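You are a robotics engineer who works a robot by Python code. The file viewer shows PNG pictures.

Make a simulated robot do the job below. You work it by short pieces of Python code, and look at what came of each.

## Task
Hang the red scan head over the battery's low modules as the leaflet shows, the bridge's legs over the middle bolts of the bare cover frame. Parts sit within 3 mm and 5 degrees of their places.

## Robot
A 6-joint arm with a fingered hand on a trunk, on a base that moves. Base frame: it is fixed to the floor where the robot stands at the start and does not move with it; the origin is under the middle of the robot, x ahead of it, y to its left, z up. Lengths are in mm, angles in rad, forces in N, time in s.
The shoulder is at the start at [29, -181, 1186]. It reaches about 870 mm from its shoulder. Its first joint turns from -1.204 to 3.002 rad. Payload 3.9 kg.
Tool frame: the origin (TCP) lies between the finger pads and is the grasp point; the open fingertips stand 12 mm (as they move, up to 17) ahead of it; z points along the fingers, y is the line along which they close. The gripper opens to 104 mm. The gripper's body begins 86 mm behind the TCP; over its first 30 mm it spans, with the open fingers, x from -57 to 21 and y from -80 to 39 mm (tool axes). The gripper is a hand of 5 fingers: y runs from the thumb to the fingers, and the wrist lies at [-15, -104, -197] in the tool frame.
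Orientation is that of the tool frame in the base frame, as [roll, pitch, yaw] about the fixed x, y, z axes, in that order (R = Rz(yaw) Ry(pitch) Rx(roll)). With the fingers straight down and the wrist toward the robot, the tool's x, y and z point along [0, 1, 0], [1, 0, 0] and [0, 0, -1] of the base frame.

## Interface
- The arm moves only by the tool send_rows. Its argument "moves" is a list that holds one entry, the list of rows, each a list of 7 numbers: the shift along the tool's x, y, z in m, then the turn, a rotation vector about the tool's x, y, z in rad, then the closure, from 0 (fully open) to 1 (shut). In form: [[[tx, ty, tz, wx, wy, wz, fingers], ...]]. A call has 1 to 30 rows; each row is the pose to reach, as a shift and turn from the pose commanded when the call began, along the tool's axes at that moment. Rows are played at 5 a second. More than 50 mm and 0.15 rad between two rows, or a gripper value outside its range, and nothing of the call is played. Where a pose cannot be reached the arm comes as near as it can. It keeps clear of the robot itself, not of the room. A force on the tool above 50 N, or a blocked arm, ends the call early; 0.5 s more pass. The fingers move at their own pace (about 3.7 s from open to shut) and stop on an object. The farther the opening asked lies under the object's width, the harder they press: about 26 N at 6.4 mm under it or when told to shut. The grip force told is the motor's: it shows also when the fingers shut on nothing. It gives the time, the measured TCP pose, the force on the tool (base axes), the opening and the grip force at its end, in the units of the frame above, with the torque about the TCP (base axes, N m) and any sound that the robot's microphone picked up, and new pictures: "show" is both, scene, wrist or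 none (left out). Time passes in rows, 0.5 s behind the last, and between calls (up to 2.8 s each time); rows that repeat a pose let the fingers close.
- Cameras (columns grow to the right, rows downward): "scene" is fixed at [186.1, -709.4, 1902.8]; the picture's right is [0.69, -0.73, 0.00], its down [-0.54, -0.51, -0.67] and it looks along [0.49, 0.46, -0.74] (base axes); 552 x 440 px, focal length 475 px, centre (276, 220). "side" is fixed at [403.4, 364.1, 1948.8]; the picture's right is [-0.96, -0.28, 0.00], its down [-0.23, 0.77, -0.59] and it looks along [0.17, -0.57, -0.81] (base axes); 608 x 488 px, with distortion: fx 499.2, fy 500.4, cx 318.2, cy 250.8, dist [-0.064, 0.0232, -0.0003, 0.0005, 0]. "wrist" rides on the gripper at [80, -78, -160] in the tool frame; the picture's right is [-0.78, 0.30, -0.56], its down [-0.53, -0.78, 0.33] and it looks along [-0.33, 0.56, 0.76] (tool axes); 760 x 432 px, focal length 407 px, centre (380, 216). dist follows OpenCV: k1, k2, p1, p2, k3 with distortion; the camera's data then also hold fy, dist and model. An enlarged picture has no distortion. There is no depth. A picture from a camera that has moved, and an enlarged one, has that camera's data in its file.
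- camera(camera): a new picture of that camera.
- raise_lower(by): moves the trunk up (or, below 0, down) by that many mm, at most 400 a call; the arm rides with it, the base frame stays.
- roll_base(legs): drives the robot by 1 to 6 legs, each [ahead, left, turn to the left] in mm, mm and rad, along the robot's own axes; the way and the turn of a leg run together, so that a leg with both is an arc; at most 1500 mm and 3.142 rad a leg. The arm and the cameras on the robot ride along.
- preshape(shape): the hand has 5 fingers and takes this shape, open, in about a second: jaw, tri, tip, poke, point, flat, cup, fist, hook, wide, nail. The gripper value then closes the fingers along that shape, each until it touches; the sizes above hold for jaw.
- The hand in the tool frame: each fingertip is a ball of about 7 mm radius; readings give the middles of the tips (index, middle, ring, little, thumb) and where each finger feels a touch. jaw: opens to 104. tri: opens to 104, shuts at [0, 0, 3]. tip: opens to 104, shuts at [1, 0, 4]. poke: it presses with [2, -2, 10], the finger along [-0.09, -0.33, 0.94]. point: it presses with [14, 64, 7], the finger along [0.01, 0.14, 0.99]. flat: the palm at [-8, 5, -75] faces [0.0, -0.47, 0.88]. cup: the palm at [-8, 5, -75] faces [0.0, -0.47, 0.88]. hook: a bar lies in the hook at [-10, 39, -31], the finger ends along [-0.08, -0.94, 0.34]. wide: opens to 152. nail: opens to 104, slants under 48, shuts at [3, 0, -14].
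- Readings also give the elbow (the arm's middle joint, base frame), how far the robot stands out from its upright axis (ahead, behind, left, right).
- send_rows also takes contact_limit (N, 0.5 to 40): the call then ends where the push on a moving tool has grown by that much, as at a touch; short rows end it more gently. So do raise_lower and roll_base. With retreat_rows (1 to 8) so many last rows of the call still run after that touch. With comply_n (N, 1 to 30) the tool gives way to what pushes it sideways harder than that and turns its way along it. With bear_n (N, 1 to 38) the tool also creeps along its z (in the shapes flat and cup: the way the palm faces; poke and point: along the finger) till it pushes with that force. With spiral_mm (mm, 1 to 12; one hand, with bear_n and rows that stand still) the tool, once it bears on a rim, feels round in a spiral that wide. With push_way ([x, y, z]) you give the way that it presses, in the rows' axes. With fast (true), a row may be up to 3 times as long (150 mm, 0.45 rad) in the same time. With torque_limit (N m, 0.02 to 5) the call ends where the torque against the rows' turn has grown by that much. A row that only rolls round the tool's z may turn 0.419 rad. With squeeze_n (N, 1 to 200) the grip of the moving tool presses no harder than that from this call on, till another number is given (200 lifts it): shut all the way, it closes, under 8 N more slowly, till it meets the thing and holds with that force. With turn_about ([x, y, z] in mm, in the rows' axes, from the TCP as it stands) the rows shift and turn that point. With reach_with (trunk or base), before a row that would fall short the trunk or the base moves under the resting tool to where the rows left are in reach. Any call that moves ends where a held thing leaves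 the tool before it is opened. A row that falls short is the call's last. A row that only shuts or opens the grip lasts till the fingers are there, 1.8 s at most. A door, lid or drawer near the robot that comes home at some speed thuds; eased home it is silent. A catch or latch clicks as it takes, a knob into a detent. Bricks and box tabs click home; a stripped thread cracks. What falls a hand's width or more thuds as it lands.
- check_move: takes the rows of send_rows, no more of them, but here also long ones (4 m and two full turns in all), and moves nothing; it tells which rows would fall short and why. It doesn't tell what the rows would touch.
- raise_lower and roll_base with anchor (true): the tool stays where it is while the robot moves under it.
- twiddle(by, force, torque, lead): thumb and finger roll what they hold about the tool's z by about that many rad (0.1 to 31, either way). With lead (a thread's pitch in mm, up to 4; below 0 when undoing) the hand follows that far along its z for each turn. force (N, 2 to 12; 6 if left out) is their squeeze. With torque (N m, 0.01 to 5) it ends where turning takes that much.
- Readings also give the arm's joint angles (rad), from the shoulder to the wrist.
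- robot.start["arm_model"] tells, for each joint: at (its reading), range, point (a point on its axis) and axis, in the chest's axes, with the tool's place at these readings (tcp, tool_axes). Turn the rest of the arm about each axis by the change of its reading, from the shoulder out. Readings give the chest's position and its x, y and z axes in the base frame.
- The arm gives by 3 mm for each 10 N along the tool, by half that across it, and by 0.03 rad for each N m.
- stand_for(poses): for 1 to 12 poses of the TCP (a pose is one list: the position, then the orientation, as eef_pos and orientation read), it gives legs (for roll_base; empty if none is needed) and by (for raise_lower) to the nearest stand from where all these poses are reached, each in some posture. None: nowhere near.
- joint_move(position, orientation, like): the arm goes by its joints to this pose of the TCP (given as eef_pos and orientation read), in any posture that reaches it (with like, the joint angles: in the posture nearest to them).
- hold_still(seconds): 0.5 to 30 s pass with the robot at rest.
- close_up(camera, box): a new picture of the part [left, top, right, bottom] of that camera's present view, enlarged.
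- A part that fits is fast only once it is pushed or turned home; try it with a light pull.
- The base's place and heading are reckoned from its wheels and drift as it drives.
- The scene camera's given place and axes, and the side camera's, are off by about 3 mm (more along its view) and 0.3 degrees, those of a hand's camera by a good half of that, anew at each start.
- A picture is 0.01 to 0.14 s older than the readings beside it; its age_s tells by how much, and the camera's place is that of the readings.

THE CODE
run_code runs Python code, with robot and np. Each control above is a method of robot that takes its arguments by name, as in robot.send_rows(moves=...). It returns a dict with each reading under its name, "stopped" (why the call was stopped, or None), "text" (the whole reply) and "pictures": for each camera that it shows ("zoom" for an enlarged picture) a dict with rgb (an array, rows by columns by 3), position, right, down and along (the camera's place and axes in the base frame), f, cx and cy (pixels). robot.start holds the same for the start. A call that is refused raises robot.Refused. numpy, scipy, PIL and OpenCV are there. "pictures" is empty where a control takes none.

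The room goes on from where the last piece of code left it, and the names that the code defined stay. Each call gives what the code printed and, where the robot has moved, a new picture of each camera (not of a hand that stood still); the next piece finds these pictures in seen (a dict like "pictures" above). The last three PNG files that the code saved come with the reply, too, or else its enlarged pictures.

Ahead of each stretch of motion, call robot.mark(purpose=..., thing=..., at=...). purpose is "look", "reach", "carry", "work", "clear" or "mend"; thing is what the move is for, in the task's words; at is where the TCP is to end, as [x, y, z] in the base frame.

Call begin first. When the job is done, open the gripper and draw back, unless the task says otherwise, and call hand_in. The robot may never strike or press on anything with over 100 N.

Request:
begin()

```text
The code runs in /workdir/runs/start0.
time_s: 0.0
eef_pos: [296.9, -582.2, 1299.7]
orientation: [3.141, -0.001, 1.57]
force: [-0.6, -0.4, -0.2]
moment: [0.01, 0.04, 0.02]
grip_width: 103.8
finger_force: 0.1
shape: jaw
fingertips: [[5.4, 57.7, 2.5], [-11.6, 58.5, 3.8], [-27.9, 59.7, 0.2], [-43.5, 56.4, -19.4], [0.4, -59.5, 2.4]]
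joint angles: [0.792, 1.925, 0.0, 1.539, 1.92, -1.656, -0.031]
elbow: [-22.6, -491.3, 1291.7]
trunk travel left (down, up): [-293.0, 165.0]
robot x, y, heading: [2.9, 0.8, -0.001]
stands out: [373.0, 284.0, 284.0, 644.0]
chest position: [-11.5, -5.9, 1189.0]
chest axes: [[0.9974, 0.0003, -0.0723], [0.0, 1.0, 0.0044], [0.0723, -0.0044, 0.9974]]
at 0 s; pictures: scene, wrist, side
```

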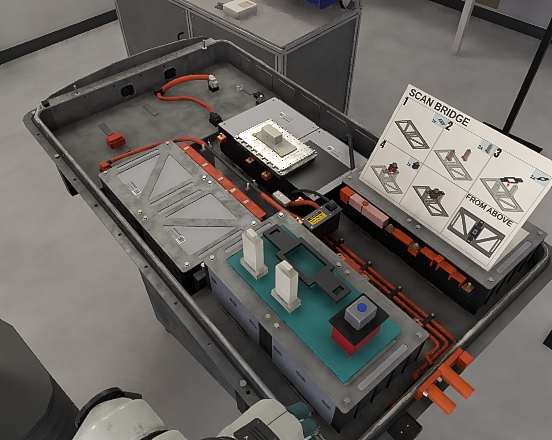

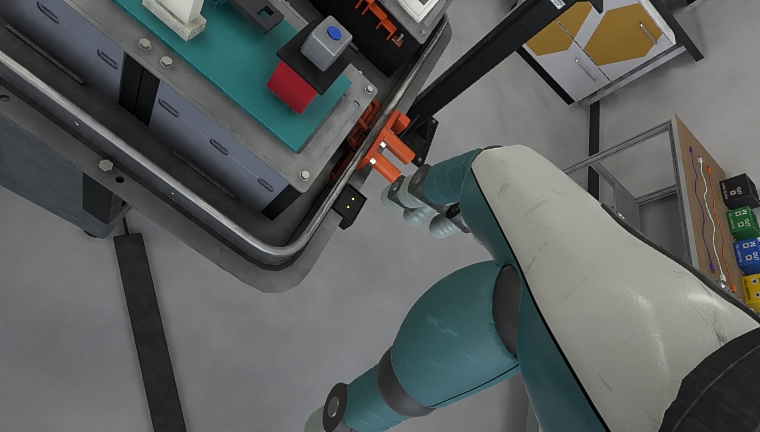

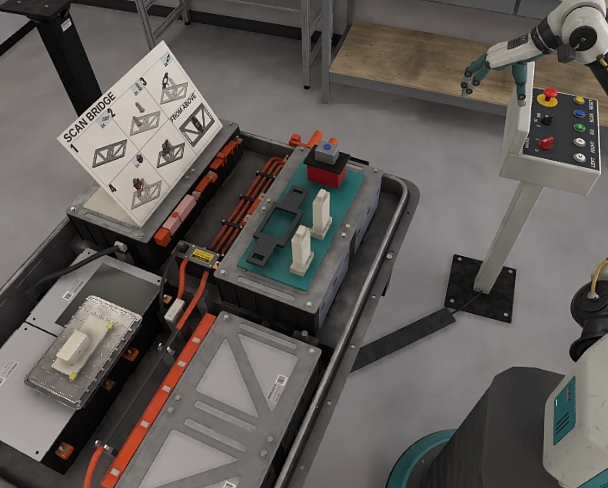

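```python
from PIL import Image
def save(p,name):
    Image.fromarray(np.asarray(p['rgb']).astype(np.uint8)).save(name)
print(robot.start.keys())
print(robot.start['arm_model'])
r=robot.close_up(camera='scene',box=[355,75,552,275])
print(r['text'], r['pictures'].keys())
z=r['pictures']['zoom']; print({k:v for k,v in z.items() if k!='rgb'}, z['rgb'].shape)
```

```text
dict_keys(['stopped', 'text', 'time_s', 'eef_pos', 'orientation', 'force', 'moment', 'grip_width', 'finger_force', 'shape', 'fingertips', 'joint angles', 'elbow', 'trunk travel left (down, up)', 'robot x, y, heading', 'stands out', 'chest position', 'chest axes', 'pictures', 'arm_model'])
{'at': [0.79308, 1.92475, 0.0, 1.53973, 1.91951, -1.65597, -0.03159], 'range': [[-1.15192, 2.96706], [-0.40143, 2.56563], [0.0, 0.0], [0.03491, 2.51327], [-2.86234, 2.86234], [-2.00713, 2.00713], [-3.00197, 3.00197]], 'point': [[40.1, -106.4, 1.5], [40.0, -176.1, 1.9], [15.5, -269.1, 26.4], [-20.8, -486.0, 105.0], [38.4, -516.5, 181.5], [179.9, -583.6, 329.1], [216.1, -584.0, 287.7]], 'axis': [[-0.0003, -1.0, 0.0044], [-0.7017, -0.0029, -0.7124], [0.0, 0.0, 0.0], [-0.6682, 0.3498, 0.6567], [0.6937, -0.0262, 0.7198], [-0.0245, -0.9996, -0.0128], [0.6582, -0.0065, -0.7528]], 'slides': [False, False, False, False, False, False, False], 'tcp': [298.4, -570.2, 139.8], 'tool_axes': [[0.0007, 1.0, -0.008], [0.9974, -0.0001, 0.0726], [0.0726, -0.008, -0.9973]]}
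2.20 times; it has an f, cx and cy of its own dict_keys(['zoom'])
{'position': array([ 186.1, -709.4, 1902.8]), 'right': array([ 0.6878, -0.7259,  0.    ]), 'down': array([-0.537 , -0.5088, -0.6729]), 'along': array([ 0.4885,  0.4628, -0.7397]), 'f': 1045.3, 'cx': -55.2, 'cy': 319.0, 'age_s': 0.034} (440, 552, 3)
at 0 s; pictures: 002_zoom.png
```

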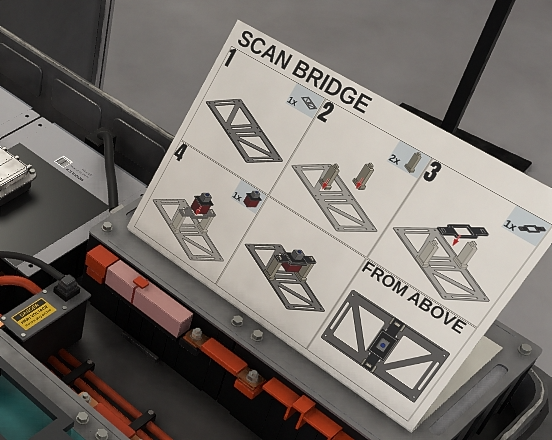

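```python
def cu(cam,box,name=None):
    r=robot.close_up(camera=cam,box=box); z=r['pictures']['zoom']
    if name: save(z,name)
    return z
def mont(zs,name,cols=2):
    h=max(z['rgb'].shape[0] for z in zs); w=max(z['rgb'].shape[1] for z in zs)
    rows=(len(zs)+cols-1)//cols
    M=np.zeros((rows*h,cols*w,3),np.uint8)
    for i,z in enumerate(zs):
        a=z['rgb']; M[(i//cols)*h:(i//cols)*h+a.shape[0],(i%cols)*w:(i%cols)*w+a.shape[1]]=a
    Image.fromarray(M).save(name)
a=[cu('scene',b) for b in ([385,100,460,160],[422,130,497,190],[472,160,547,220],[358,145,433,205])]
mont(a,'a.png')
b=[cu('scene',b) for b in ([395,170,470,230],[440,203,515,263])]
b+=[cu('side',b) for b in ([140,120,220,184],[160,90,240,154])]
mont(b,'b.png')
```

```text
at 0 s; pictures: a.png, b.png
```

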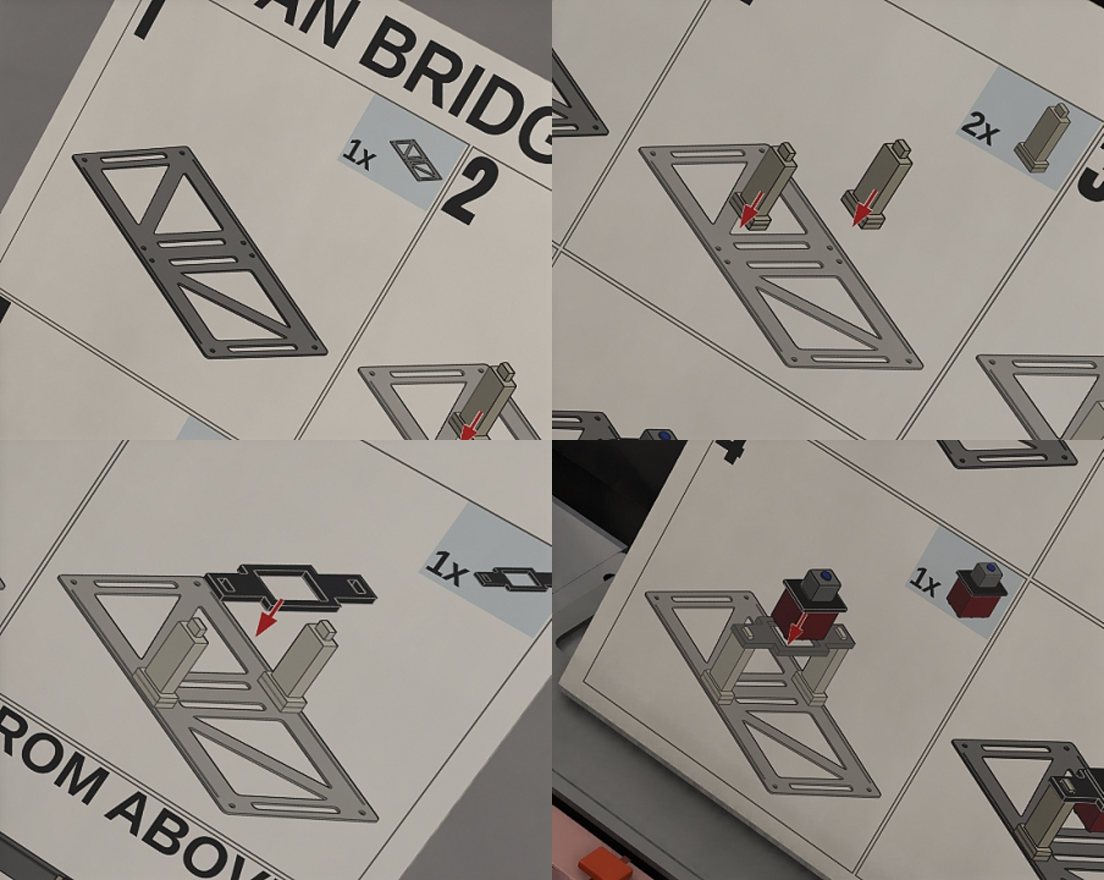

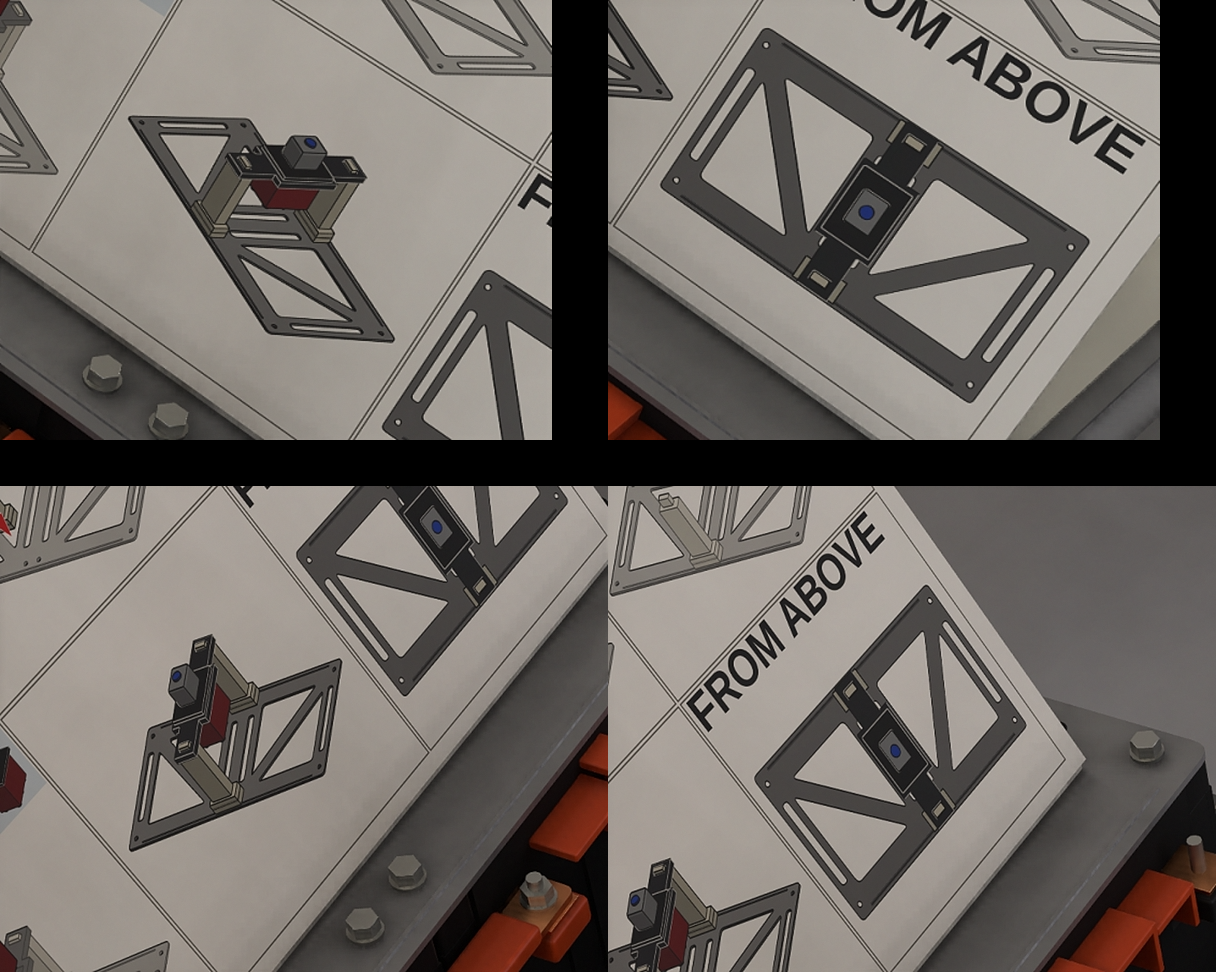

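```python
Z={}
Z['s_parts']=cu('scene',[215,205,415,385]); Z['d_parts']=cu('side',[215,125,395,305])
Z['s_frame']=cu('scene',[90,130,280,280]); Z['d_frame']=cu('side',[110,300,345,488])
mont([Z['s_parts'],Z['d_parts']],'a.png'); mont([Z['s_frame'],Z['d_frame']],'b.png')
```

```text
at 0 s; pictures: a.png, b.png
```

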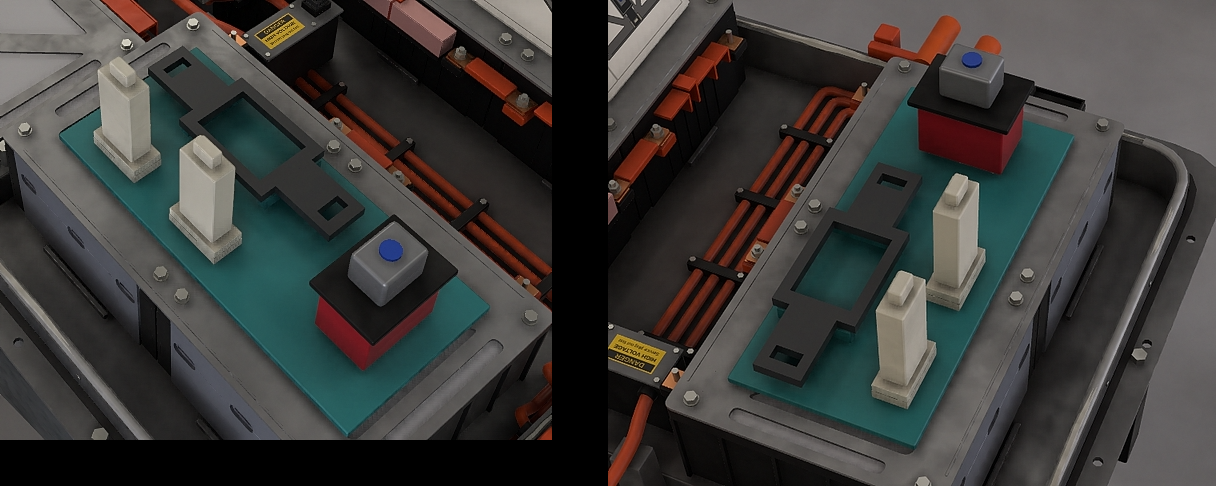

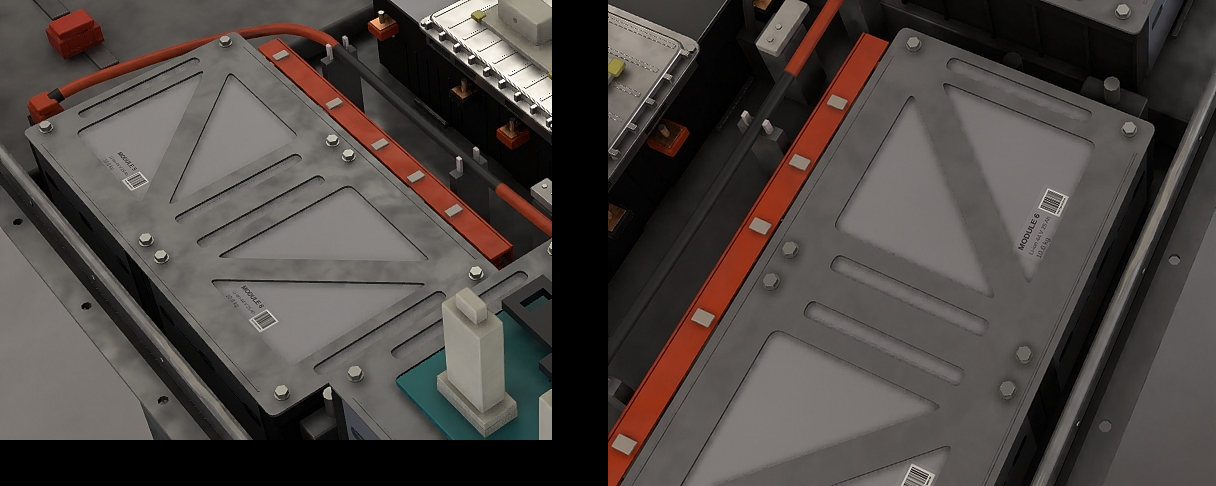

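```python
import cv2
def ray(z,uv):
    d=np.array(z['along'])+(uv[0]-z['cx'])/z['f']*np.array(z['right'])+(uv[1]-z['cy'])/z['f']*np.array(z['down'])
    return np.array(z['position'],float), d/np.linalg.norm(d)
def proj(z,P):
    P=np.asarray(P,float); d=P-np.array(z['position'])
    a=d@np.array(z['along'])
    return np.stack([z['cx']+z['f']*(d@np.array(z['right']))/a, z['cy']+z['f']*(d@np.array(z['down']))/a],-1)
def tri(obs):
    A=np.zeros((3,3)); b=np.zeros(3); rs=[]
    for z,uv in obs:
        o,d=ray(z,uv); M=np.eye(3)-np.outer(d,d); A+=M; b+=M@o; rs.append((o,M))
    P=np.linalg.solve(A,b)
    return P,[np.linalg.norm(M@(P-o)) for o,M in rs]
def onz(z,uv,h):
    o,d=ray(z,uv); return o+d*(h-o[2])/d[2]
np.set_printoptions(precision=2,suppress=True,linewidth=160)
Z['s_legs']=cu('scene',[225,225,335,313]); Z['d_legs']=cu('side',[255,185,375,281])
Z['s_leg1']=cu('scene',[220,225,295,285]); Z['d_leg1']=cu('side',[265,220,340,280])
Z['s_leg2']=cu('scene',[250,256,325,316]); Z['d_leg2']=cu('side',[285,184,360,244])
mont([Z['s_leg1'],Z['d_leg1']],'a.png'); mont([Z['s_leg2'],Z['d_leg2']],'b.png')
for k in Z: print(k,Z[k]['f'],Z[k]['cx'],Z[k]['cy'],Z[k]['rgb'].shape,Z[k]['along'])
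```

```text
s_parts 1161.4 180.7 36.7 (440, 552, 3) [ 0.49  0.46 -0.74]
d_parts 1344.3 339.9 340.1 (486, 608, 3) [ 0.17 -0.57 -0.81]
s_frame 1380.3 540.4 263.6 (440, 552, 3) [ 0.49  0.46 -0.74]
d_frame 1256.2 538.1 -123.7 (486, 608, 3) [ 0.17 -0.57 -0.81]
s_legs 2375.6 256.0 -25.0 (440, 552, 3) [ 0.49  0.46 -0.74]
d_legs 2524.2 320.1 333.0 (486, 608, 3) [ 0.17 -0.57 -0.81]
s_leg1 3484.2 411.7 -36.7 (440, 552, 3) [ 0.49  0.46 -0.74]
d_leg1 4044.6 431.5 249.7 (486, 608, 3) [ 0.17 -0.57 -0.81]
s_leg2 3484.2 191.7 -264.0 (440, 552, 3) [ 0.49  0.46 -0.74]
d_leg2 4044.6 269.1 540.8 (486, 608, 3) [ 0.17 -0.57 -0.81]
at 0 s; pictures: a.png, b.png
```

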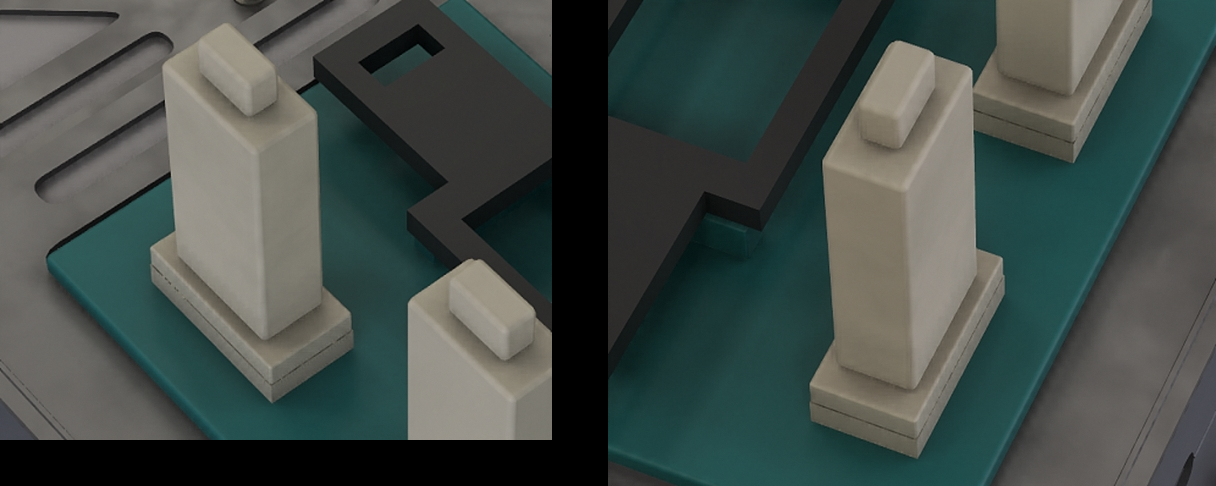

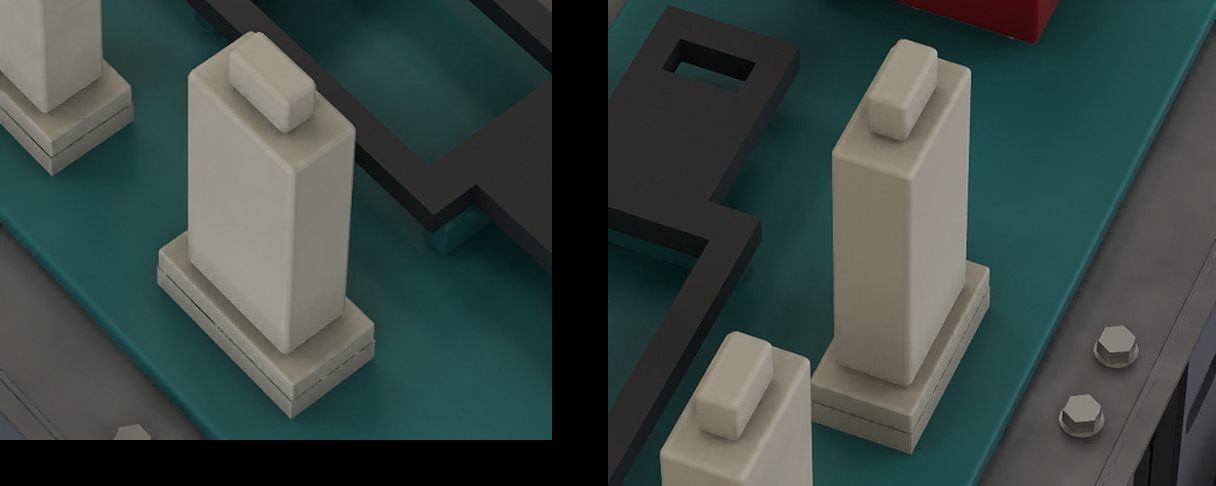

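```python
Z['s_beam']=cu('scene',[255,217,365,305]); Z['d_beam']=cu('side',[228,180,340,270])
Z['s_head']=cu('scene',[318,290,403,358]); Z['d_head']=cu('side',[288,132,363,192])
Z['s_b1']=cu('scene',[115,193,175,241]); Z['s_b2']=cu('scene',[178,157,238,205])
Z['d_b1']=cu('side',[240,420,300,468]); Z['d_b2']=cu('side',[147,380,207,428])
mont([Z['s_beam'],Z['d_beam']],'a.png'); mont([Z['s_head'],Z['d_head']],'b.png')
mont([Z['s_b1'],Z['d_b1'],Z['s_b2'],Z['d_b2']],'c.png')
```

```text
at 0 s; pictures: a.png, b.png, c.png
```

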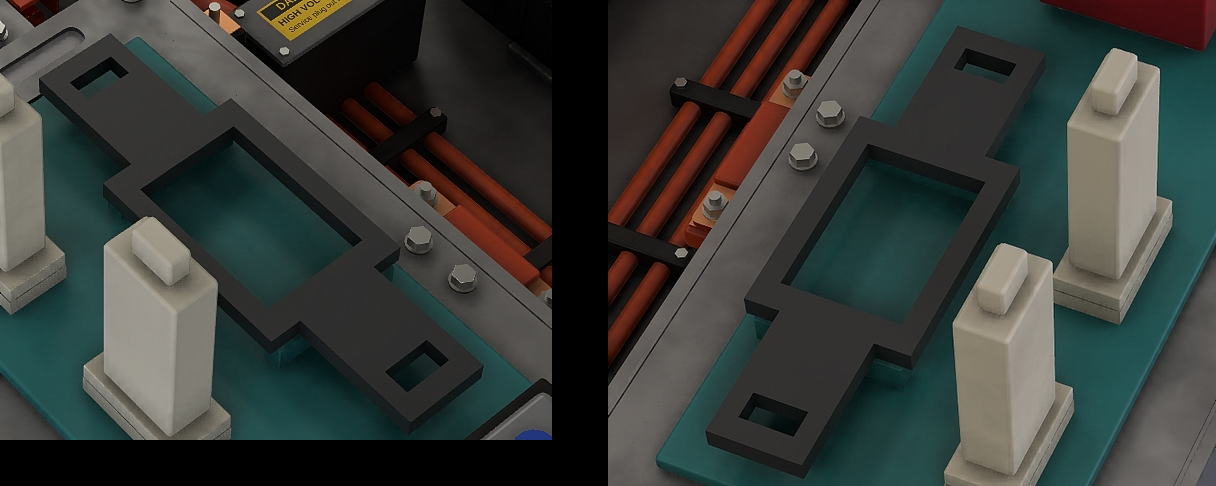

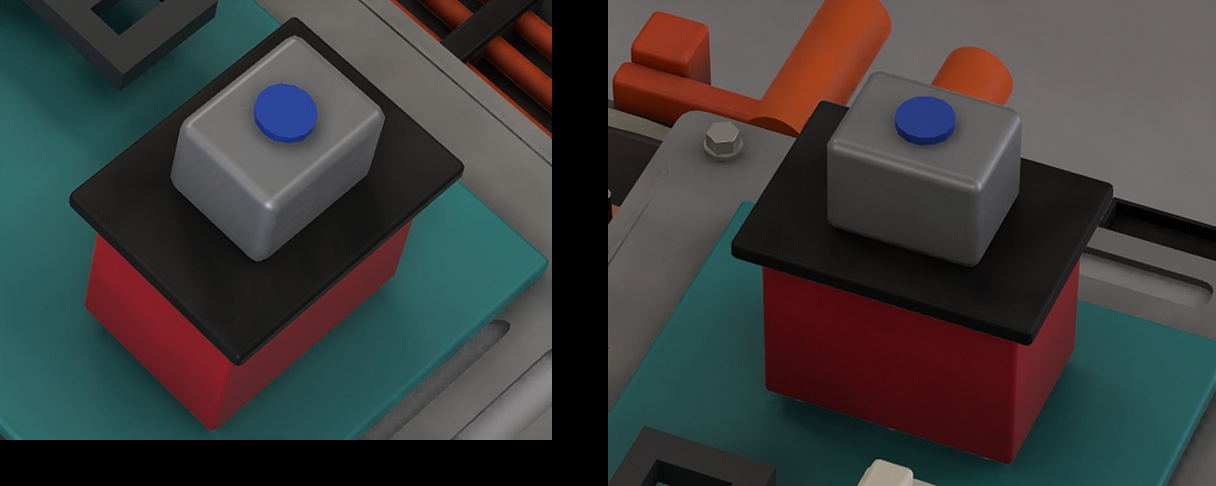

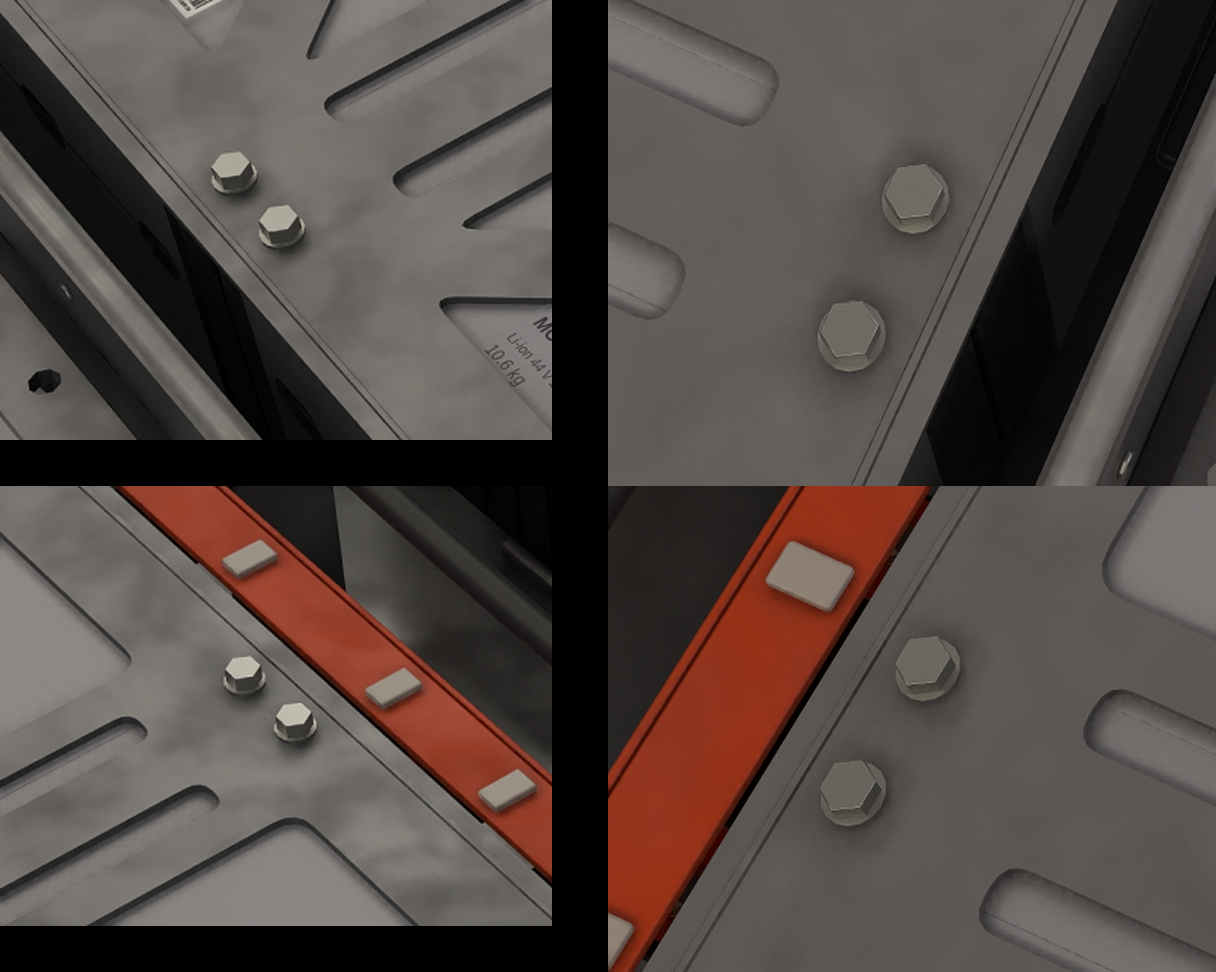

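```python
F={}
F['bA1']=[('s_b1',(232,164)),('d_b1',(241,329))]
F['bA2']=[('s_b1',(280,217)),('d_b1',(305,190))]
F['bB1']=[('s_b2',(243,182)),('d_b2',(238,298))]
F['bB2']=[('s_b2',(294,228)),('d_b2',(312,173))]
F['beam++']=[('s_beam',(110,33)),('d_beam',(99,431))]
F['beam-+']=[('s_beam',(40,80)),('d_beam',(195,463))]
F['beam+-']=[('s_beam',(483,365)),('d_beam',(350,27))]
F['beam--']=[('s_beam',(410,419)),('d_beam',(438,52))]
F['mid++']=[('s_beam',(232,98)),('d_beam',(136,297))]
F['mid-+']=[('s_beam',(103,183)),('d_beam',(303,356))]
F['mid+-']=[('s_beam',(400,249)),('d_beam',(253,116))]
F['mid--']=[('s_beam',(270,342)),('d_beam',(412,167))]
F['win++']=[('s_beam',(233,127)),('d_beam',(172,283))]
F['win-+']=[('s_beam',(141,190)),('d_beam',(292,325))]
F['win+-']=[('s_beam',(361,241)),('d_beam',(260,145))]
F['win--']=[('s_beam',(268,308)),('d_beam',(377,182))]
F['blue']=[('s_head',(286,110)),('d_head',(317,118))]
F['fl--']=[('s_head',(239,357)),('d_head',(505,184))]
F['fl-+']=[('s_head',(69,195)),('d_head',(424,332))]
F['fl++']=[('s_head',(295,16)),('d_head',(123,243))]
F['fl+-']=[('s_head',(464,164)),('d_head',(212,100))]
F['l1f--']=[('s_leg1',(272,402)),('d_leg1',(397,291))]
F['l1f-+']=[('s_leg1',(151,279)),('d_leg1',(310,458))]
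F['l1t--']=[('s_leg1',(259,148)),('d_leg1',(364,68))]
F['l1t-+']=[('s_leg1',(162,63)),('d_leg1',(295,189))]
F['l2f--']=[('s_leg2',(292,418)),('d_leg2',(381,303))]
F['l2f-+']=[('s_leg2',(157,284)),('d_leg2',(303,453))]
F['l2t--']=[('s_leg2',(295,171)),('d_leg2',(363,67))]
F['l2t-+']=[('s_leg2',(188,73)),('d_leg2',(303,175))]
for k,o in F.items():
    P,e=tri([(Z[n],uv) for n,uv in o]); print(k,P,np.array(e))
```

```text
bA1 [571.1  158.88 974.8 ] [0.84 0.84]
bA2 [568.06 131.29 974.81] [0.89 0.89]
bB1 [776.41 134.54 976.45] [1.42 1.42]
bB2 [773.53 107.16 976.33] [1.45 1.45]
beam++ [ 731.24 -193.26 1062.67] [2.23 2.23]
beam-+ [ 688.41 -189.37 1062.15] [1.67 1.67]
beam+- [ 703.9  -435.64 1060.84] [2.31 2.31]
beam-- [ 660.77 -430.48 1062.52] [2.35 2.35]
mid++ [ 741.13 -261.84 1062.35] [2.06 2.06]
mid-+ [ 664.38 -252.45 1061.69] [1.89 1.89]
mid+- [ 727.83 -372.16 1060.92] [1.88 1.88]
mid-- [ 651.46 -362.93 1061.31] [1.6 1.6]
win++ [ 729.18 -273.34 1061.71] [1.74 1.74]
win-+ [ 673.99 -267.04 1060.68] [1.7 1.7]
win+- [ 719.35 -356.97 1060.98] [1.93 1.93]
win-- [ 663.82 -350.78 1061.27] [1.96 1.96]
blue [ 635.14 -500.33 1145.9 ] [2.17 2.17]
fl-- [ 583.55 -528.57 1108.06] [1.98 1.98]
fl-+ [ 590.91 -461.08 1108.24] [1.83 1.83]
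fl++ [ 686.51 -472.01 1108.42] [2.09 2.09]
fl+- [ 678.76 -539.23 1108.52] [2.02 2.02]
l1f-- [ 596.78 -260.72 1038.31] [1.62 1.62]
l1f-+ [ 603.5  -200.99 1038.59] [1.66 1.66]
l1t-- [ 603.19 -252.6  1145.3 ] [2.6 2.6]
l1t-+ [ 607.42 -210.2  1145.35] [1.51 1.51]
l2f-- [ 584.55 -369.4  1037.57] [1.74 1.74]
l2f-+ [ 591.07 -310.09 1037.25] [1.5 1.5]
l2t-- [ 590.3  -361.72 1144.77] [2.18 2.18]
l2t-+ [ 594.56 -319.33 1145.2 ] [1.64 1.64]
at 0 s; pictures: none, as the robot has not moved
```

```python
from scipy.spatial.transform import Rotation as Rot
def Rdown(yaw):
    # tool y along (cos yaw, sin yaw), z down
    y=np.array([np.cos(yaw),np.sin(yaw),0]); z=np.array([0,0,-1.]); x=np.cross(y,z)
    return np.stack([x,y,z],1)
def eul(R): return Rot.from_matrix(R).as_euler('xyz')
def pose(p,R): return [float(v) for v in list(p)+list(eul(R))]
th=np.radians(-6.6)
P=[pose([616,-233,1125],Rdown(th)),pose([603,-342,1125],Rdown(th)),pose([570,145,1055],Rdown(th)),pose([775,121,1055],Rdown(th)),
   pose([775,121,1150],Rdown(th)),pose([696,-312,1057],Rdown(th)),pose([672,133,1080],Rdown(th+np.pi/2)),pose([672,133,1150],Rdown(th+np.pi/2)),
   pose([635,-500,1128],Rdown(th)),pose([635,-500,1200],Rdown(th)),pose([672,133,1105],Rdown(th)),pose([672,133,1200],Rdown(th))]
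print(robot.stand_for(poses=P)['text'])
for p in P: print(np.round(p,2), robot.stand_for(poses=[p])['text'])
S0=robot.start['pictures']
for k in S0: print(k,{a:b for a,b in S0[k].items() if a!='rgb'})
Z['d_floor']=cu('side',[300,230,608,478]); Z['s_floor']=cu('scene',[0,170,340,440])
mont([Z['s_floor'],Z['d_floor']],'a.png')
```

```text
legs: None
by: None
[ 616.   -233.   1125.      3.14    0.      1.46] legs: []
by: 0.0
[ 603.   -342.   1125.      3.14    0.      1.46] legs: []
by: 0.0
[ 570.    145.   1055.      3.14    0.      1.46] legs: [[0.0, 75.0, 0.0], [0.0, 0.0, 0.262]]
by: 100.0
[ 775.    121.   1055.      3.14    0.      1.46] legs: [[150.0, 225.0, 0.0]]
by: 0.0
[ 775.    121.   1150.      3.14    0.      1.46] legs: [[150.0, 75.0, 0.0], [0.0, 0.0, 0.262]]
by: 0.0
[ 696.   -312.   1057.      3.14    0.      1.46] legs: [[75.0, 0.0, 0.0]]
by: 0.0
[ 672.    133.   1080.      3.14    0.      3.03] legs: [[150.0, 150.0, 0.0]]
by: 100.0
[ 672.    133.   1150.      3.14    0.      3.03] legs: [[150.0, 0.0, 0.0], [0.0, 0.0, 0.262]]
by: 100.0
[ 635.   -500.   1128.      3.14    0.      1.46] legs: [[75.0, -75.0, 0.0]]
by: 0.0
[ 635.   -500.   1200.      3.14    0.      1.46] legs: [[75.0, -75.0, 0.0]]
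by: 100.0
[ 672.    133.   1105.      3.14    0.      1.46] legs: [[75.0, 0.0, 0.0], [0.0, 0.0, 0.262]]
by: 0.0
[ 672.    133.   1200.      3.14    0.      1.46] legs: [[75.0, 150.0, 0.0], [0.0, 0.0, 0.262]]
by: 100.0
scene {'position': array([ 186.1, -709.4, 1902.8]), 'right': array([ 0.69, -0.73,  0.  ]), 'down': array([-0.54, -0.51, -0.67]), 'along': array([ 0.49,  0.46, -0.74]), 'f': 475.1, 'cx': 276.0, 'cy': 220.0, 'age_s': 0.034}
wrist {'position': array([ 218.7, -502.8, 1460.8]), 'right': array([ 0.3 , -0.78,  0.56]), 'down': array([-0.78, -0.53, -0.33]), 'along': array([ 0.56, -0.33, -0.76]), 'f': 407.3, 'cx': 380.0, 'cy': 216.0, 'age_s': 0.028}
side {'position': array([ 403.4,  364.1, 1948.8]), 'right': array([-0.96, -0.28,  0.  ]), 'down': array([-0.23,  0.77, -0.59]), 'along': array([ 0.17, -0.57, -0.81]), 'f': 499.2, 'cx': 318.2, 'cy': 250.8, 'fy': 500.4, 'dist': array([-0.06,  0.02, -0.  ,  0.  ,  0.  ]), 'model': 'radial', 'age_s': 0.018}
at 0 s; pictures: scene, wrist, side, a.png
```

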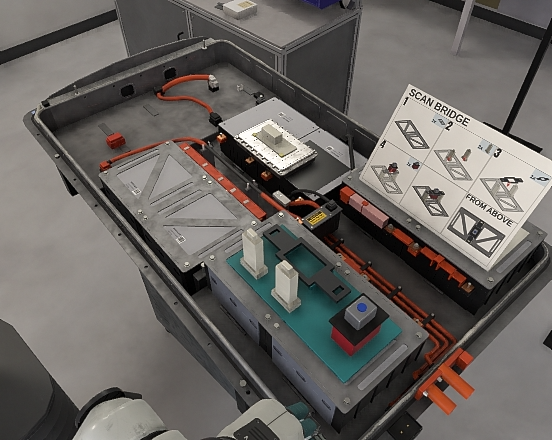

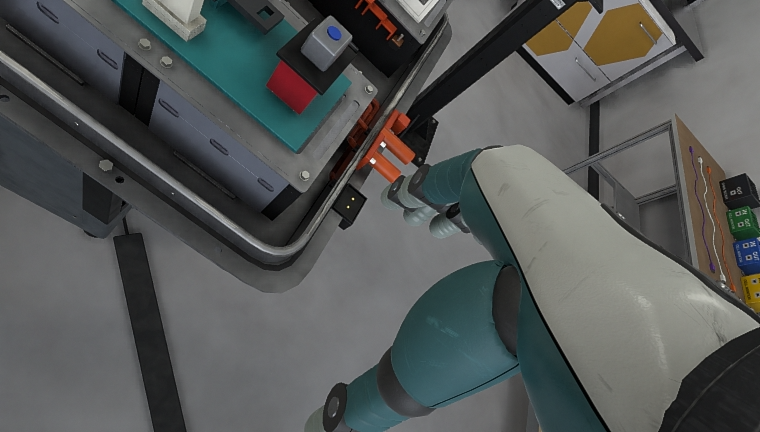

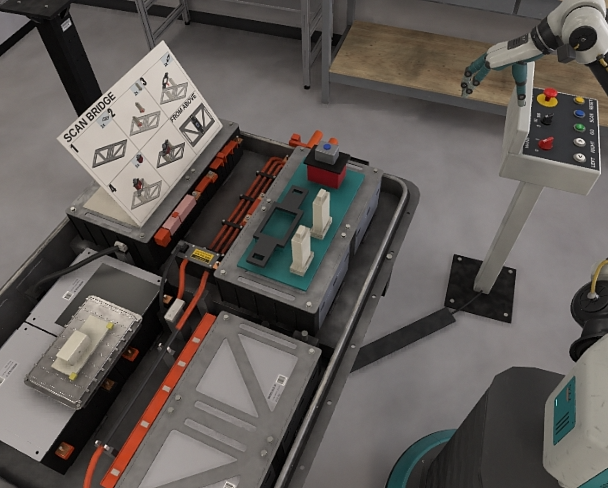

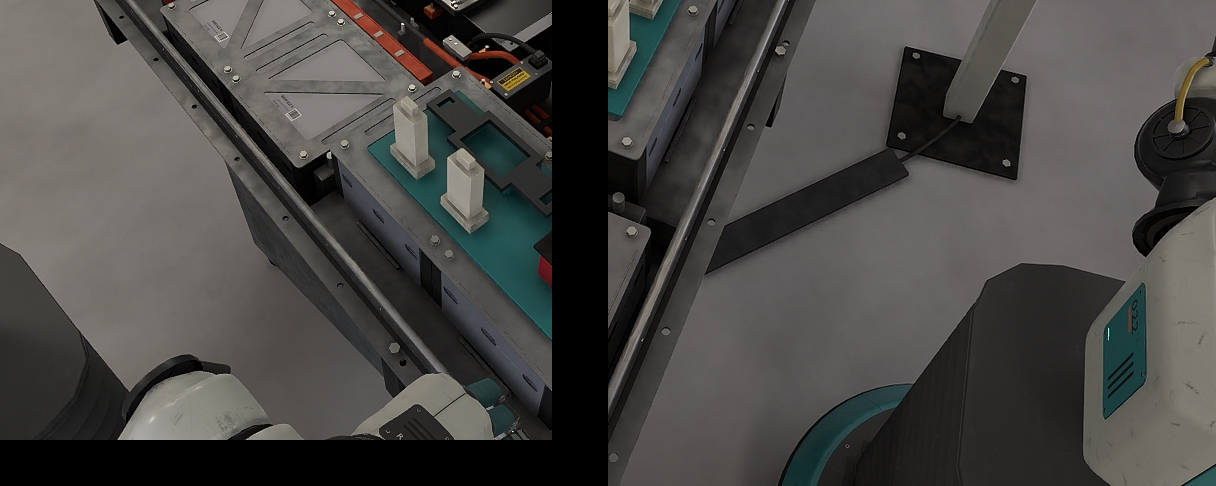

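```python
from scipy.optimize import least_squares
AM=robot.start['arm_model']; q0=np.array(AM['at']); QR=np.array(AM['range']); AP=np.array(AM['point']); AX=np.array(AM['axis'])
T0=np.array(AM['tcp']); R0=np.array(AM['tool_axes']).T
JI=[0,1,3,4,5,6]
def rotm(a,t):
    a=a/np.linalg.norm(a); K=np.array([[0,-a[2],a[1]],[a[2],0,-a[0]],[-a[1],a[0],0]]); return np.eye(3)+np.sin(t)*K+(1-np.cos(t))*K@K
def fk(q,full=False):
    R=np.eye(3); t=np.zeros(3); pts=[]; axs=[]
    for i in JI:
        p=R@AP[i]+t; a=R@AX[i]; pts.append(p); axs.append(a/np.linalg.norm(a))
        Ri=rotm(a,q[i]-q0[i]); R=Ri@R; t=Ri@(t-p)+p
    if full: return R@T0+t,R@R0,np.array(pts),np.array(axs)
    return R@T0+t,R@R0
def ik(p,R,q,it=60):
    q=np.array(q,float)
    for k in range(it):
        pp,RR,pts,axs=fk(q,True)
        e=np.r_[p-pp,200*Rot.from_matrix(R@RR.T).as_rotvec()]
        if np.linalg.norm(e)<0.05: break
        J=np.vstack([np.cross(axs,pp-pts).T,200*axs.T])
        dq=J.T@np.linalg.solve(J@J.T+25*np.eye(6),e)
        m=np.abs(dq).max()
        if m>0.4: dq*=0.4/m
        q[JI]+=dq; q=np.clip(q,QR[:,0],QR[:,1])
    return q,np.linalg.norm(e)
CP=np.array(robot.start['chest position']); CR=np.array(robot.start['chest axes']).T
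p,R=fk(np.array(robot.start['joint angles'])); print(CR@p+CP, CR@R)
def Rz(a): return rotm(np.array([0,0,1.]),a)
def chest(b,dz=0):
    return Rz(b[2])@(CP-np.array([2.9,0.8,0]))+np.array([b[0],b[1],dz]), Rz(b[2])@CR
def ikw(p,R,b,dz=0,q=None):
    cp,cr=chest(b,dz); return ik(cr.T@(np.array(p,float)-cp),cr.T@R,q0 if q is None else q)
for b in ([0,0,0],[150,75,0.26],[150,0,0.26],[180,0,0.4]):
    print(b)
    for pp in P:
        q,e=ikw(pp[:3],Rot.from_euler('xyz',pp[3:]).as_matrix(),b,50); print('  ',np.round(pp,2),q,round(e,1))
# floor things
zd=Z['d_floor']; zs=Z['s_floor']
for n,uv in dict(cover1=(300,177),cover2=(97,273),plate1=(409,179),plate2=(279,146),ring=(200,430)).items(): print(n,onz(zd,uv,5),onz(zd,uv,250))
print('flange bolt',tri([(zs,(394,347)),(zd,(172,49))]))
print('holes',tri([(zs,(340,285)),(zd,(143,127))]),tri([(zs,(286,218)),(zd,(103,222))]),tri([(zs,(237,159)),(zd,(58,331))]))
print('table foot',onz(zs,(273,264),0), onz(S0['wrist'],(100,238),0))
```

```text
[ 296.27 -576.69 1304.17] [[ 0.  1. -0.]
 [ 1. -0. -0.]
 [-0. -0. -1.]]
[0, 0, 0]
   [ 616.   -233.   1125.      3.14    0.      1.46] [-0.58  2.57  0.    1.78  2.78 -0.07  0.5 ] 194.1
   [ 603.   -342.   1125.      3.14    0.      1.46] [-0.53  2.57  0.    1.71  2.26 -0.22  0.64] 82.3
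   [ 570.    145.   1055.      3.14    0.      1.46] [ 0.81 -0.4   0.    1.47 -1.23 -1.63  0.18] 397.4
   [ 775.    121.   1055.      3.14    0.      1.46] [-0.95  2.57  0.    1.92  2.86  0.6   1.02] 599.0
   [ 775.    121.   1150.      3.14    0.      1.46] [-0.81  2.57  0.    1.93  2.86  0.39  1.46] 634.4
   [ 696.   -312.   1057.      3.14    0.      1.46] [-0.85  2.57  0.    1.49  2.08 -0.1   0.96] 179.7
   [ 672.    133.   1080.      3.14    0.      3.03] [-0.87  2.57  0.    1.48  2.86 -0.89 -2.  ] 657.4
   [ 672.    133.   1150.      3.14    0.      3.03] [-0.77  2.57  0.    1.48  2.86 -0.96 -1.91] 655.4
   [ 635.   -500.   1128.      3.14    0.      1.46] [ 1.31  0.52  0.    0.96  0.36 -1.6  -0.2 ] 0.0
   [ 635.   -500.   1200.      3.14    0.      1.46] [-0.77  2.57  0.    0.79  2.86 -0.84 -0.3 ] 78.2
   [ 672.    133.   1105.      3.14    0.      1.46] [-0.85  2.57  0.    2.28  2.86  1.04  1.69] 627.3
   [ 672.    133.   1200.      3.14    0.      1.46] [-0.64  2.57  0.    2.22  2.74  0.64  2.13] 650.8
[150, 75, 0.26]
   [ 616.   -233.   1125.      3.14    0.      1.46] [ 0.26  1.73  0.    2.45  1.33 -1.39  1.22] 74.7
   [ 603.   -342.   1125.      3.14    0.      1.46] [ 0.46  1.63  0.    2.37  1.48 -1.6   1.02] 164.9
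   [ 570.    145.   1055.      3.14    0.      1.46] [ 0.19 -0.4   0.    2.51 -2.86  2.01  2.61] 247.7
   [ 775.    121.   1055.      3.14    0.      1.46] [ 0.93 -0.39  0.    1.44 -0.6  -1.7   0.33] 0.0
   [ 775.    121.   1150.      3.14    0.      1.46] [-0.53  2.57  0.    1.98  2.24 -0.01  1.72] 303.5
   [ 696.   -312.   1057.      3.14    0.      1.46] [ 0.12  1.54  0.    2.09  1.18 -1.23  0.86] 92.7
   [ 672.    133.   1080.      3.14    0.      3.03] [-0.65  2.57  0.    1.64  2.86 -0.73 -1.94] 377.7
   [ 672.    133.   1150.      3.14    0.      3.03] [-0.53  2.57  0.    1.64  2.86 -0.81 -1.8 ] 370.0
   [ 635.   -500.   1128.      3.14    0.      1.46] [ 0.14  1.82  0.    1.9   1.55 -1.1   0.69] 222.3
   [ 635.   -500.   1200.      3.14    0.      1.46] [ 1.02  1.29  0.    1.69  1.18 -2.01  0.37] 142.9
   [ 672.    133.   1105.      3.14    0.      1.46] [ 0.86 -0.4   0.    1.78 -0.95 -1.87  0.09] 135.7
   [ 672.    133.   1200.      3.14    0.      1.46] [-0.18  2.57  0.    2.21  1.04  0.01  2.71] 233.8
[150, 0, 0.26]
   [ 616.   -233.   1125.      3.14    0.      1.46] [ 0.43  1.25  0.    2.51  1.03 -1.84  1.16] 0.0
   [ 603.   -342.   1125.      3.14    0.      1.46] [ 0.33  1.69  0.    2.47  1.41 -1.48  1.17] 113.1
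   [ 570.    145.   1055.      3.14    0.      1.46] [-0.38 -0.4   0.    2.51 -2.86  1.62  1.89] 362.4
   [ 775.    121.   1055.      3.14    0.      1.46] [ 0.99 -0.4   0.    1.24 -0.7  -1.62  0.46] 67.6
   [ 775.    121.   1150.      3.14    0.      1.46] [-0.57  2.57  0.    2.    2.24  0.08  1.96] 382.8
   [ 696.   -312.   1057.      3.14    0.      1.46] [ 0.14  1.4   0.    2.18  0.96 -1.36  0.98] 19.7
   [ 672.    133.   1080.      3.14    0.      3.03] [ 0.97 -0.36  0.    1.64  0.35 -2.01 -0.69] 43.1
   [ 672.    133.   1150.      3.14    0.      3.03] [-0.58  2.57  0.    1.66  2.86 -0.76 -1.93] 451.0
   [ 635.   -500.   1128.      3.14    0.      1.46] [ 0.76  1.23  0.    2.06  1.27 -2.01  0.71] 180.2
   [ 635.   -500.   1200.      3.14    0.      1.46] [ 0.92  1.3   0.    1.94  1.27 -2.01  0.62] 133.1
   [ 672.    133.   1105.      3.14    0.      1.46] [ 0.88 -0.4   0.    1.65 -1.11 -1.8   0.19] 228.1
   [ 672.    133.   1200.      3.14    0.      1.46] [-0.24  2.57  0.    2.09  0.79  0.11  3.  ] 247.8
[180, 0, 0.4]
   [ 616.   -233.   1125.      3.14    0.      1.46] [ 0.51  1.35  0.    2.51  1.28 -2.01  1.48] 69.6
   [ 603.   -342.   1125.      3.14    0.      1.46] [ 0.52  1.65  0.    2.51  1.49 -1.61  1.34] 194.1
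   [ 570.    145.   1055.      3.14    0.      1.46] [ 0.01 -0.4   0.    2.51 -2.86  2.    2.51] 293.6
   [ 775.    121.   1055.      3.14    0.      1.46] [ 0.89 -0.4   0.    1.49 -0.72 -1.73  0.41] 14.5
   [ 775.    121.   1150.      3.14    0.      1.46] [-0.48  2.57  0.    2.04  1.9  -0.07  2.15] 267.6
   [ 696.   -312.   1057.      3.14    0.      1.46] [ 0.19  1.52  0.    2.43  1.3  -1.61  1.24] 156.0
   [ 672.    133.   1080.      3.14    0.      3.03] [-0.62  2.57  0.    1.72  2.86 -0.61 -1.98] 383.8
   [ 672.    133.   1150.      3.14    0.      3.03] [ 1.07 -0.19  0.    1.89  0.6  -2.01 -0.37] 114.1
   [ 635.   -500.   1128.      3.14    0.      1.46] [ 0.73  1.46  0.    2.36  1.41 -2.01  1.08] 282.8
   [ 635.   -500.   1200.      3.14    0.      1.46] [ 1.09  1.45  0.    2.14  1.48 -2.01  0.88] 267.4
   [ 672.    133.   1105.      3.14    0.      1.46] [ 0.84 -0.4   0.    1.79 -1.14 -1.84  0.16] 178.1
   [ 672.    133.   1200.      3.14    0.      1.46] [-0.12  2.57  0.    2.27  1.44  0.08  2.59] 230.2
cover1 [ 114.97 -799.44    5.  ] [ 151.32 -652.79  250.  ]
cover2 [ 504.22 -445.62    5.  ] [ 491.52 -343.57  250.  ]
plate1 [-124.55 -863.91    5.  ] [ -58.01 -709.13  250.  ]
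plate2 [ 172.06 -867.43    5.  ] [ 201.22 -712.2   250.  ]
ring [ 233.74 -190.12    5.  ] [ 255.12 -120.27  250.  ]
flange bolt (array([ 437.36, -375.32,  948.35]), [np.float64(0.925940609454196), np.float64(0.9259406094542283)])
holes (array([ 448.91, -255.85,  939.53]), [np.float64(1.4819023725496145), np.float64(1.4819023725495912)]) (array([ 465.39, -118.42,  939.74]), [np.float64(1.261451171613061), np.float64(1.2614511716131842)]) (array([480.33,  19.4 , 941.57]), [np.float64(0.5454791729025843), np.float64(0.5454791729027624)])
table foot [623.22 367.42   0.  ] [ 609.55 -286.74    0.  ]
at 0 s; pictures: none, as the robot has not moved
```

```python
import time,itertools
qn=np.array([0.5,0.4,0,1.5,0.3,-1.2,0.3])
def margin(q): return np.min(np.minimum(q-QR[:,0],QR[:,1]-q)[JI])
def Rt(yaw,ty=0,tx=0): return Rdown(yaw)@rotm(np.array([0,1.,0]),ty)@rotm(np.array([1.,0,0]),tx)
H=np.pi/2
tasks={'leg1':[([616,-233,1125],0),([616,-233,1170],0),([775,121,1055],0),([775,121,1150],0)],
'leg2':[([603,-342,1125],0),([603,-342,1190],0),([570,145,1055],0),([570,145,1130],0)],
'beam':[([696,-312,1057],0),([696,-312,1130],0),([672,133,1080],H),([672,133,1130],H)],
'head':[([635,-500,1128],0),([635,-500,1190],0),([672,133,1105],0),([672,133,1190],0)]}
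def ev(b,dz,name,dy,ty,vb=False):
    m=9
    for p,y in tasks[name]:
        q,e=ikw(p,Rt(th+y+dy,ty),b,dz,qn)
        if vb: print('   ',name,p,q,round(e,1))
        m=min(m,margin(q) if e<0.5 else -e/300)
    return m
t=time.time(); res=[]
for bx,by,bh in itertools.product([50,100,150,200],[0,100,200,300],[-0.3,0,0.3]):
    b=[bx,by,bh]; ms=[max(ev(b,150,n,dy,0) for dy in ((0,H) if n=='head' else (0,))) for n in tasks]
    res.append((min(ms),b,np.array(ms)))
res.sort(key=lambda r:-r[0])
for r in res[:12]: print(r)
print(time.time()-t)
```

```text
(np.float64(-0.3824958119850975), [200, 300, 0], array([-0.37, -0.38, -0.21, -0.38]))
(np.float64(-0.4848232584360511), [150, 300, 0], array([-0.07, -0.2 , -0.19, -0.48]))
(np.float64(-0.4968486493029616), [50, 100, 0.3], array([-0.18, -0.5 ,  0.05, -0.14]))
(np.float64(-0.5305482334362716), [50, 200, 0], array([ 0.11, -0.53,  0.07, -0.28]))
(np.float64(-0.5853625298038034), [50, 200, 0.3], array([-0.4 , -0.59,  0.01, -0.36]))
(np.float64(-0.5912384967878354), [100, 300, 0], array([ 0.26, -0.05, -0.11, -0.59]))
(np.float64(-0.6083730988380035), [200, 200, 0], array([-0.28, -0.61, -0.34, -0.49]))
(np.float64(-0.6231396397486593), [50, 300, -0.3], array([-0.06, -0.62, -0.27, -0.62]))
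(np.float64(-0.6589802825845826), [200, 300, -0.3], array([-0.33, -0.52, -0.34, -0.66]))
(np.float64(-0.6678471980526804), [150, 200, 0], array([-0.02, -0.67, -0.22, -0.45]))
(np.float64(-0.7001675772087135), [50, 300, 0], array([ 0.29,  0.05, -0.16, -0.7 ]))
(np.float64(-0.7609105631243138), [50, 0, 0.3], array([ 0.03, -0.76,  0.18, -0.19]))
9.310884237289429
at 0 s; pictures: none, as the robot has not moved
```

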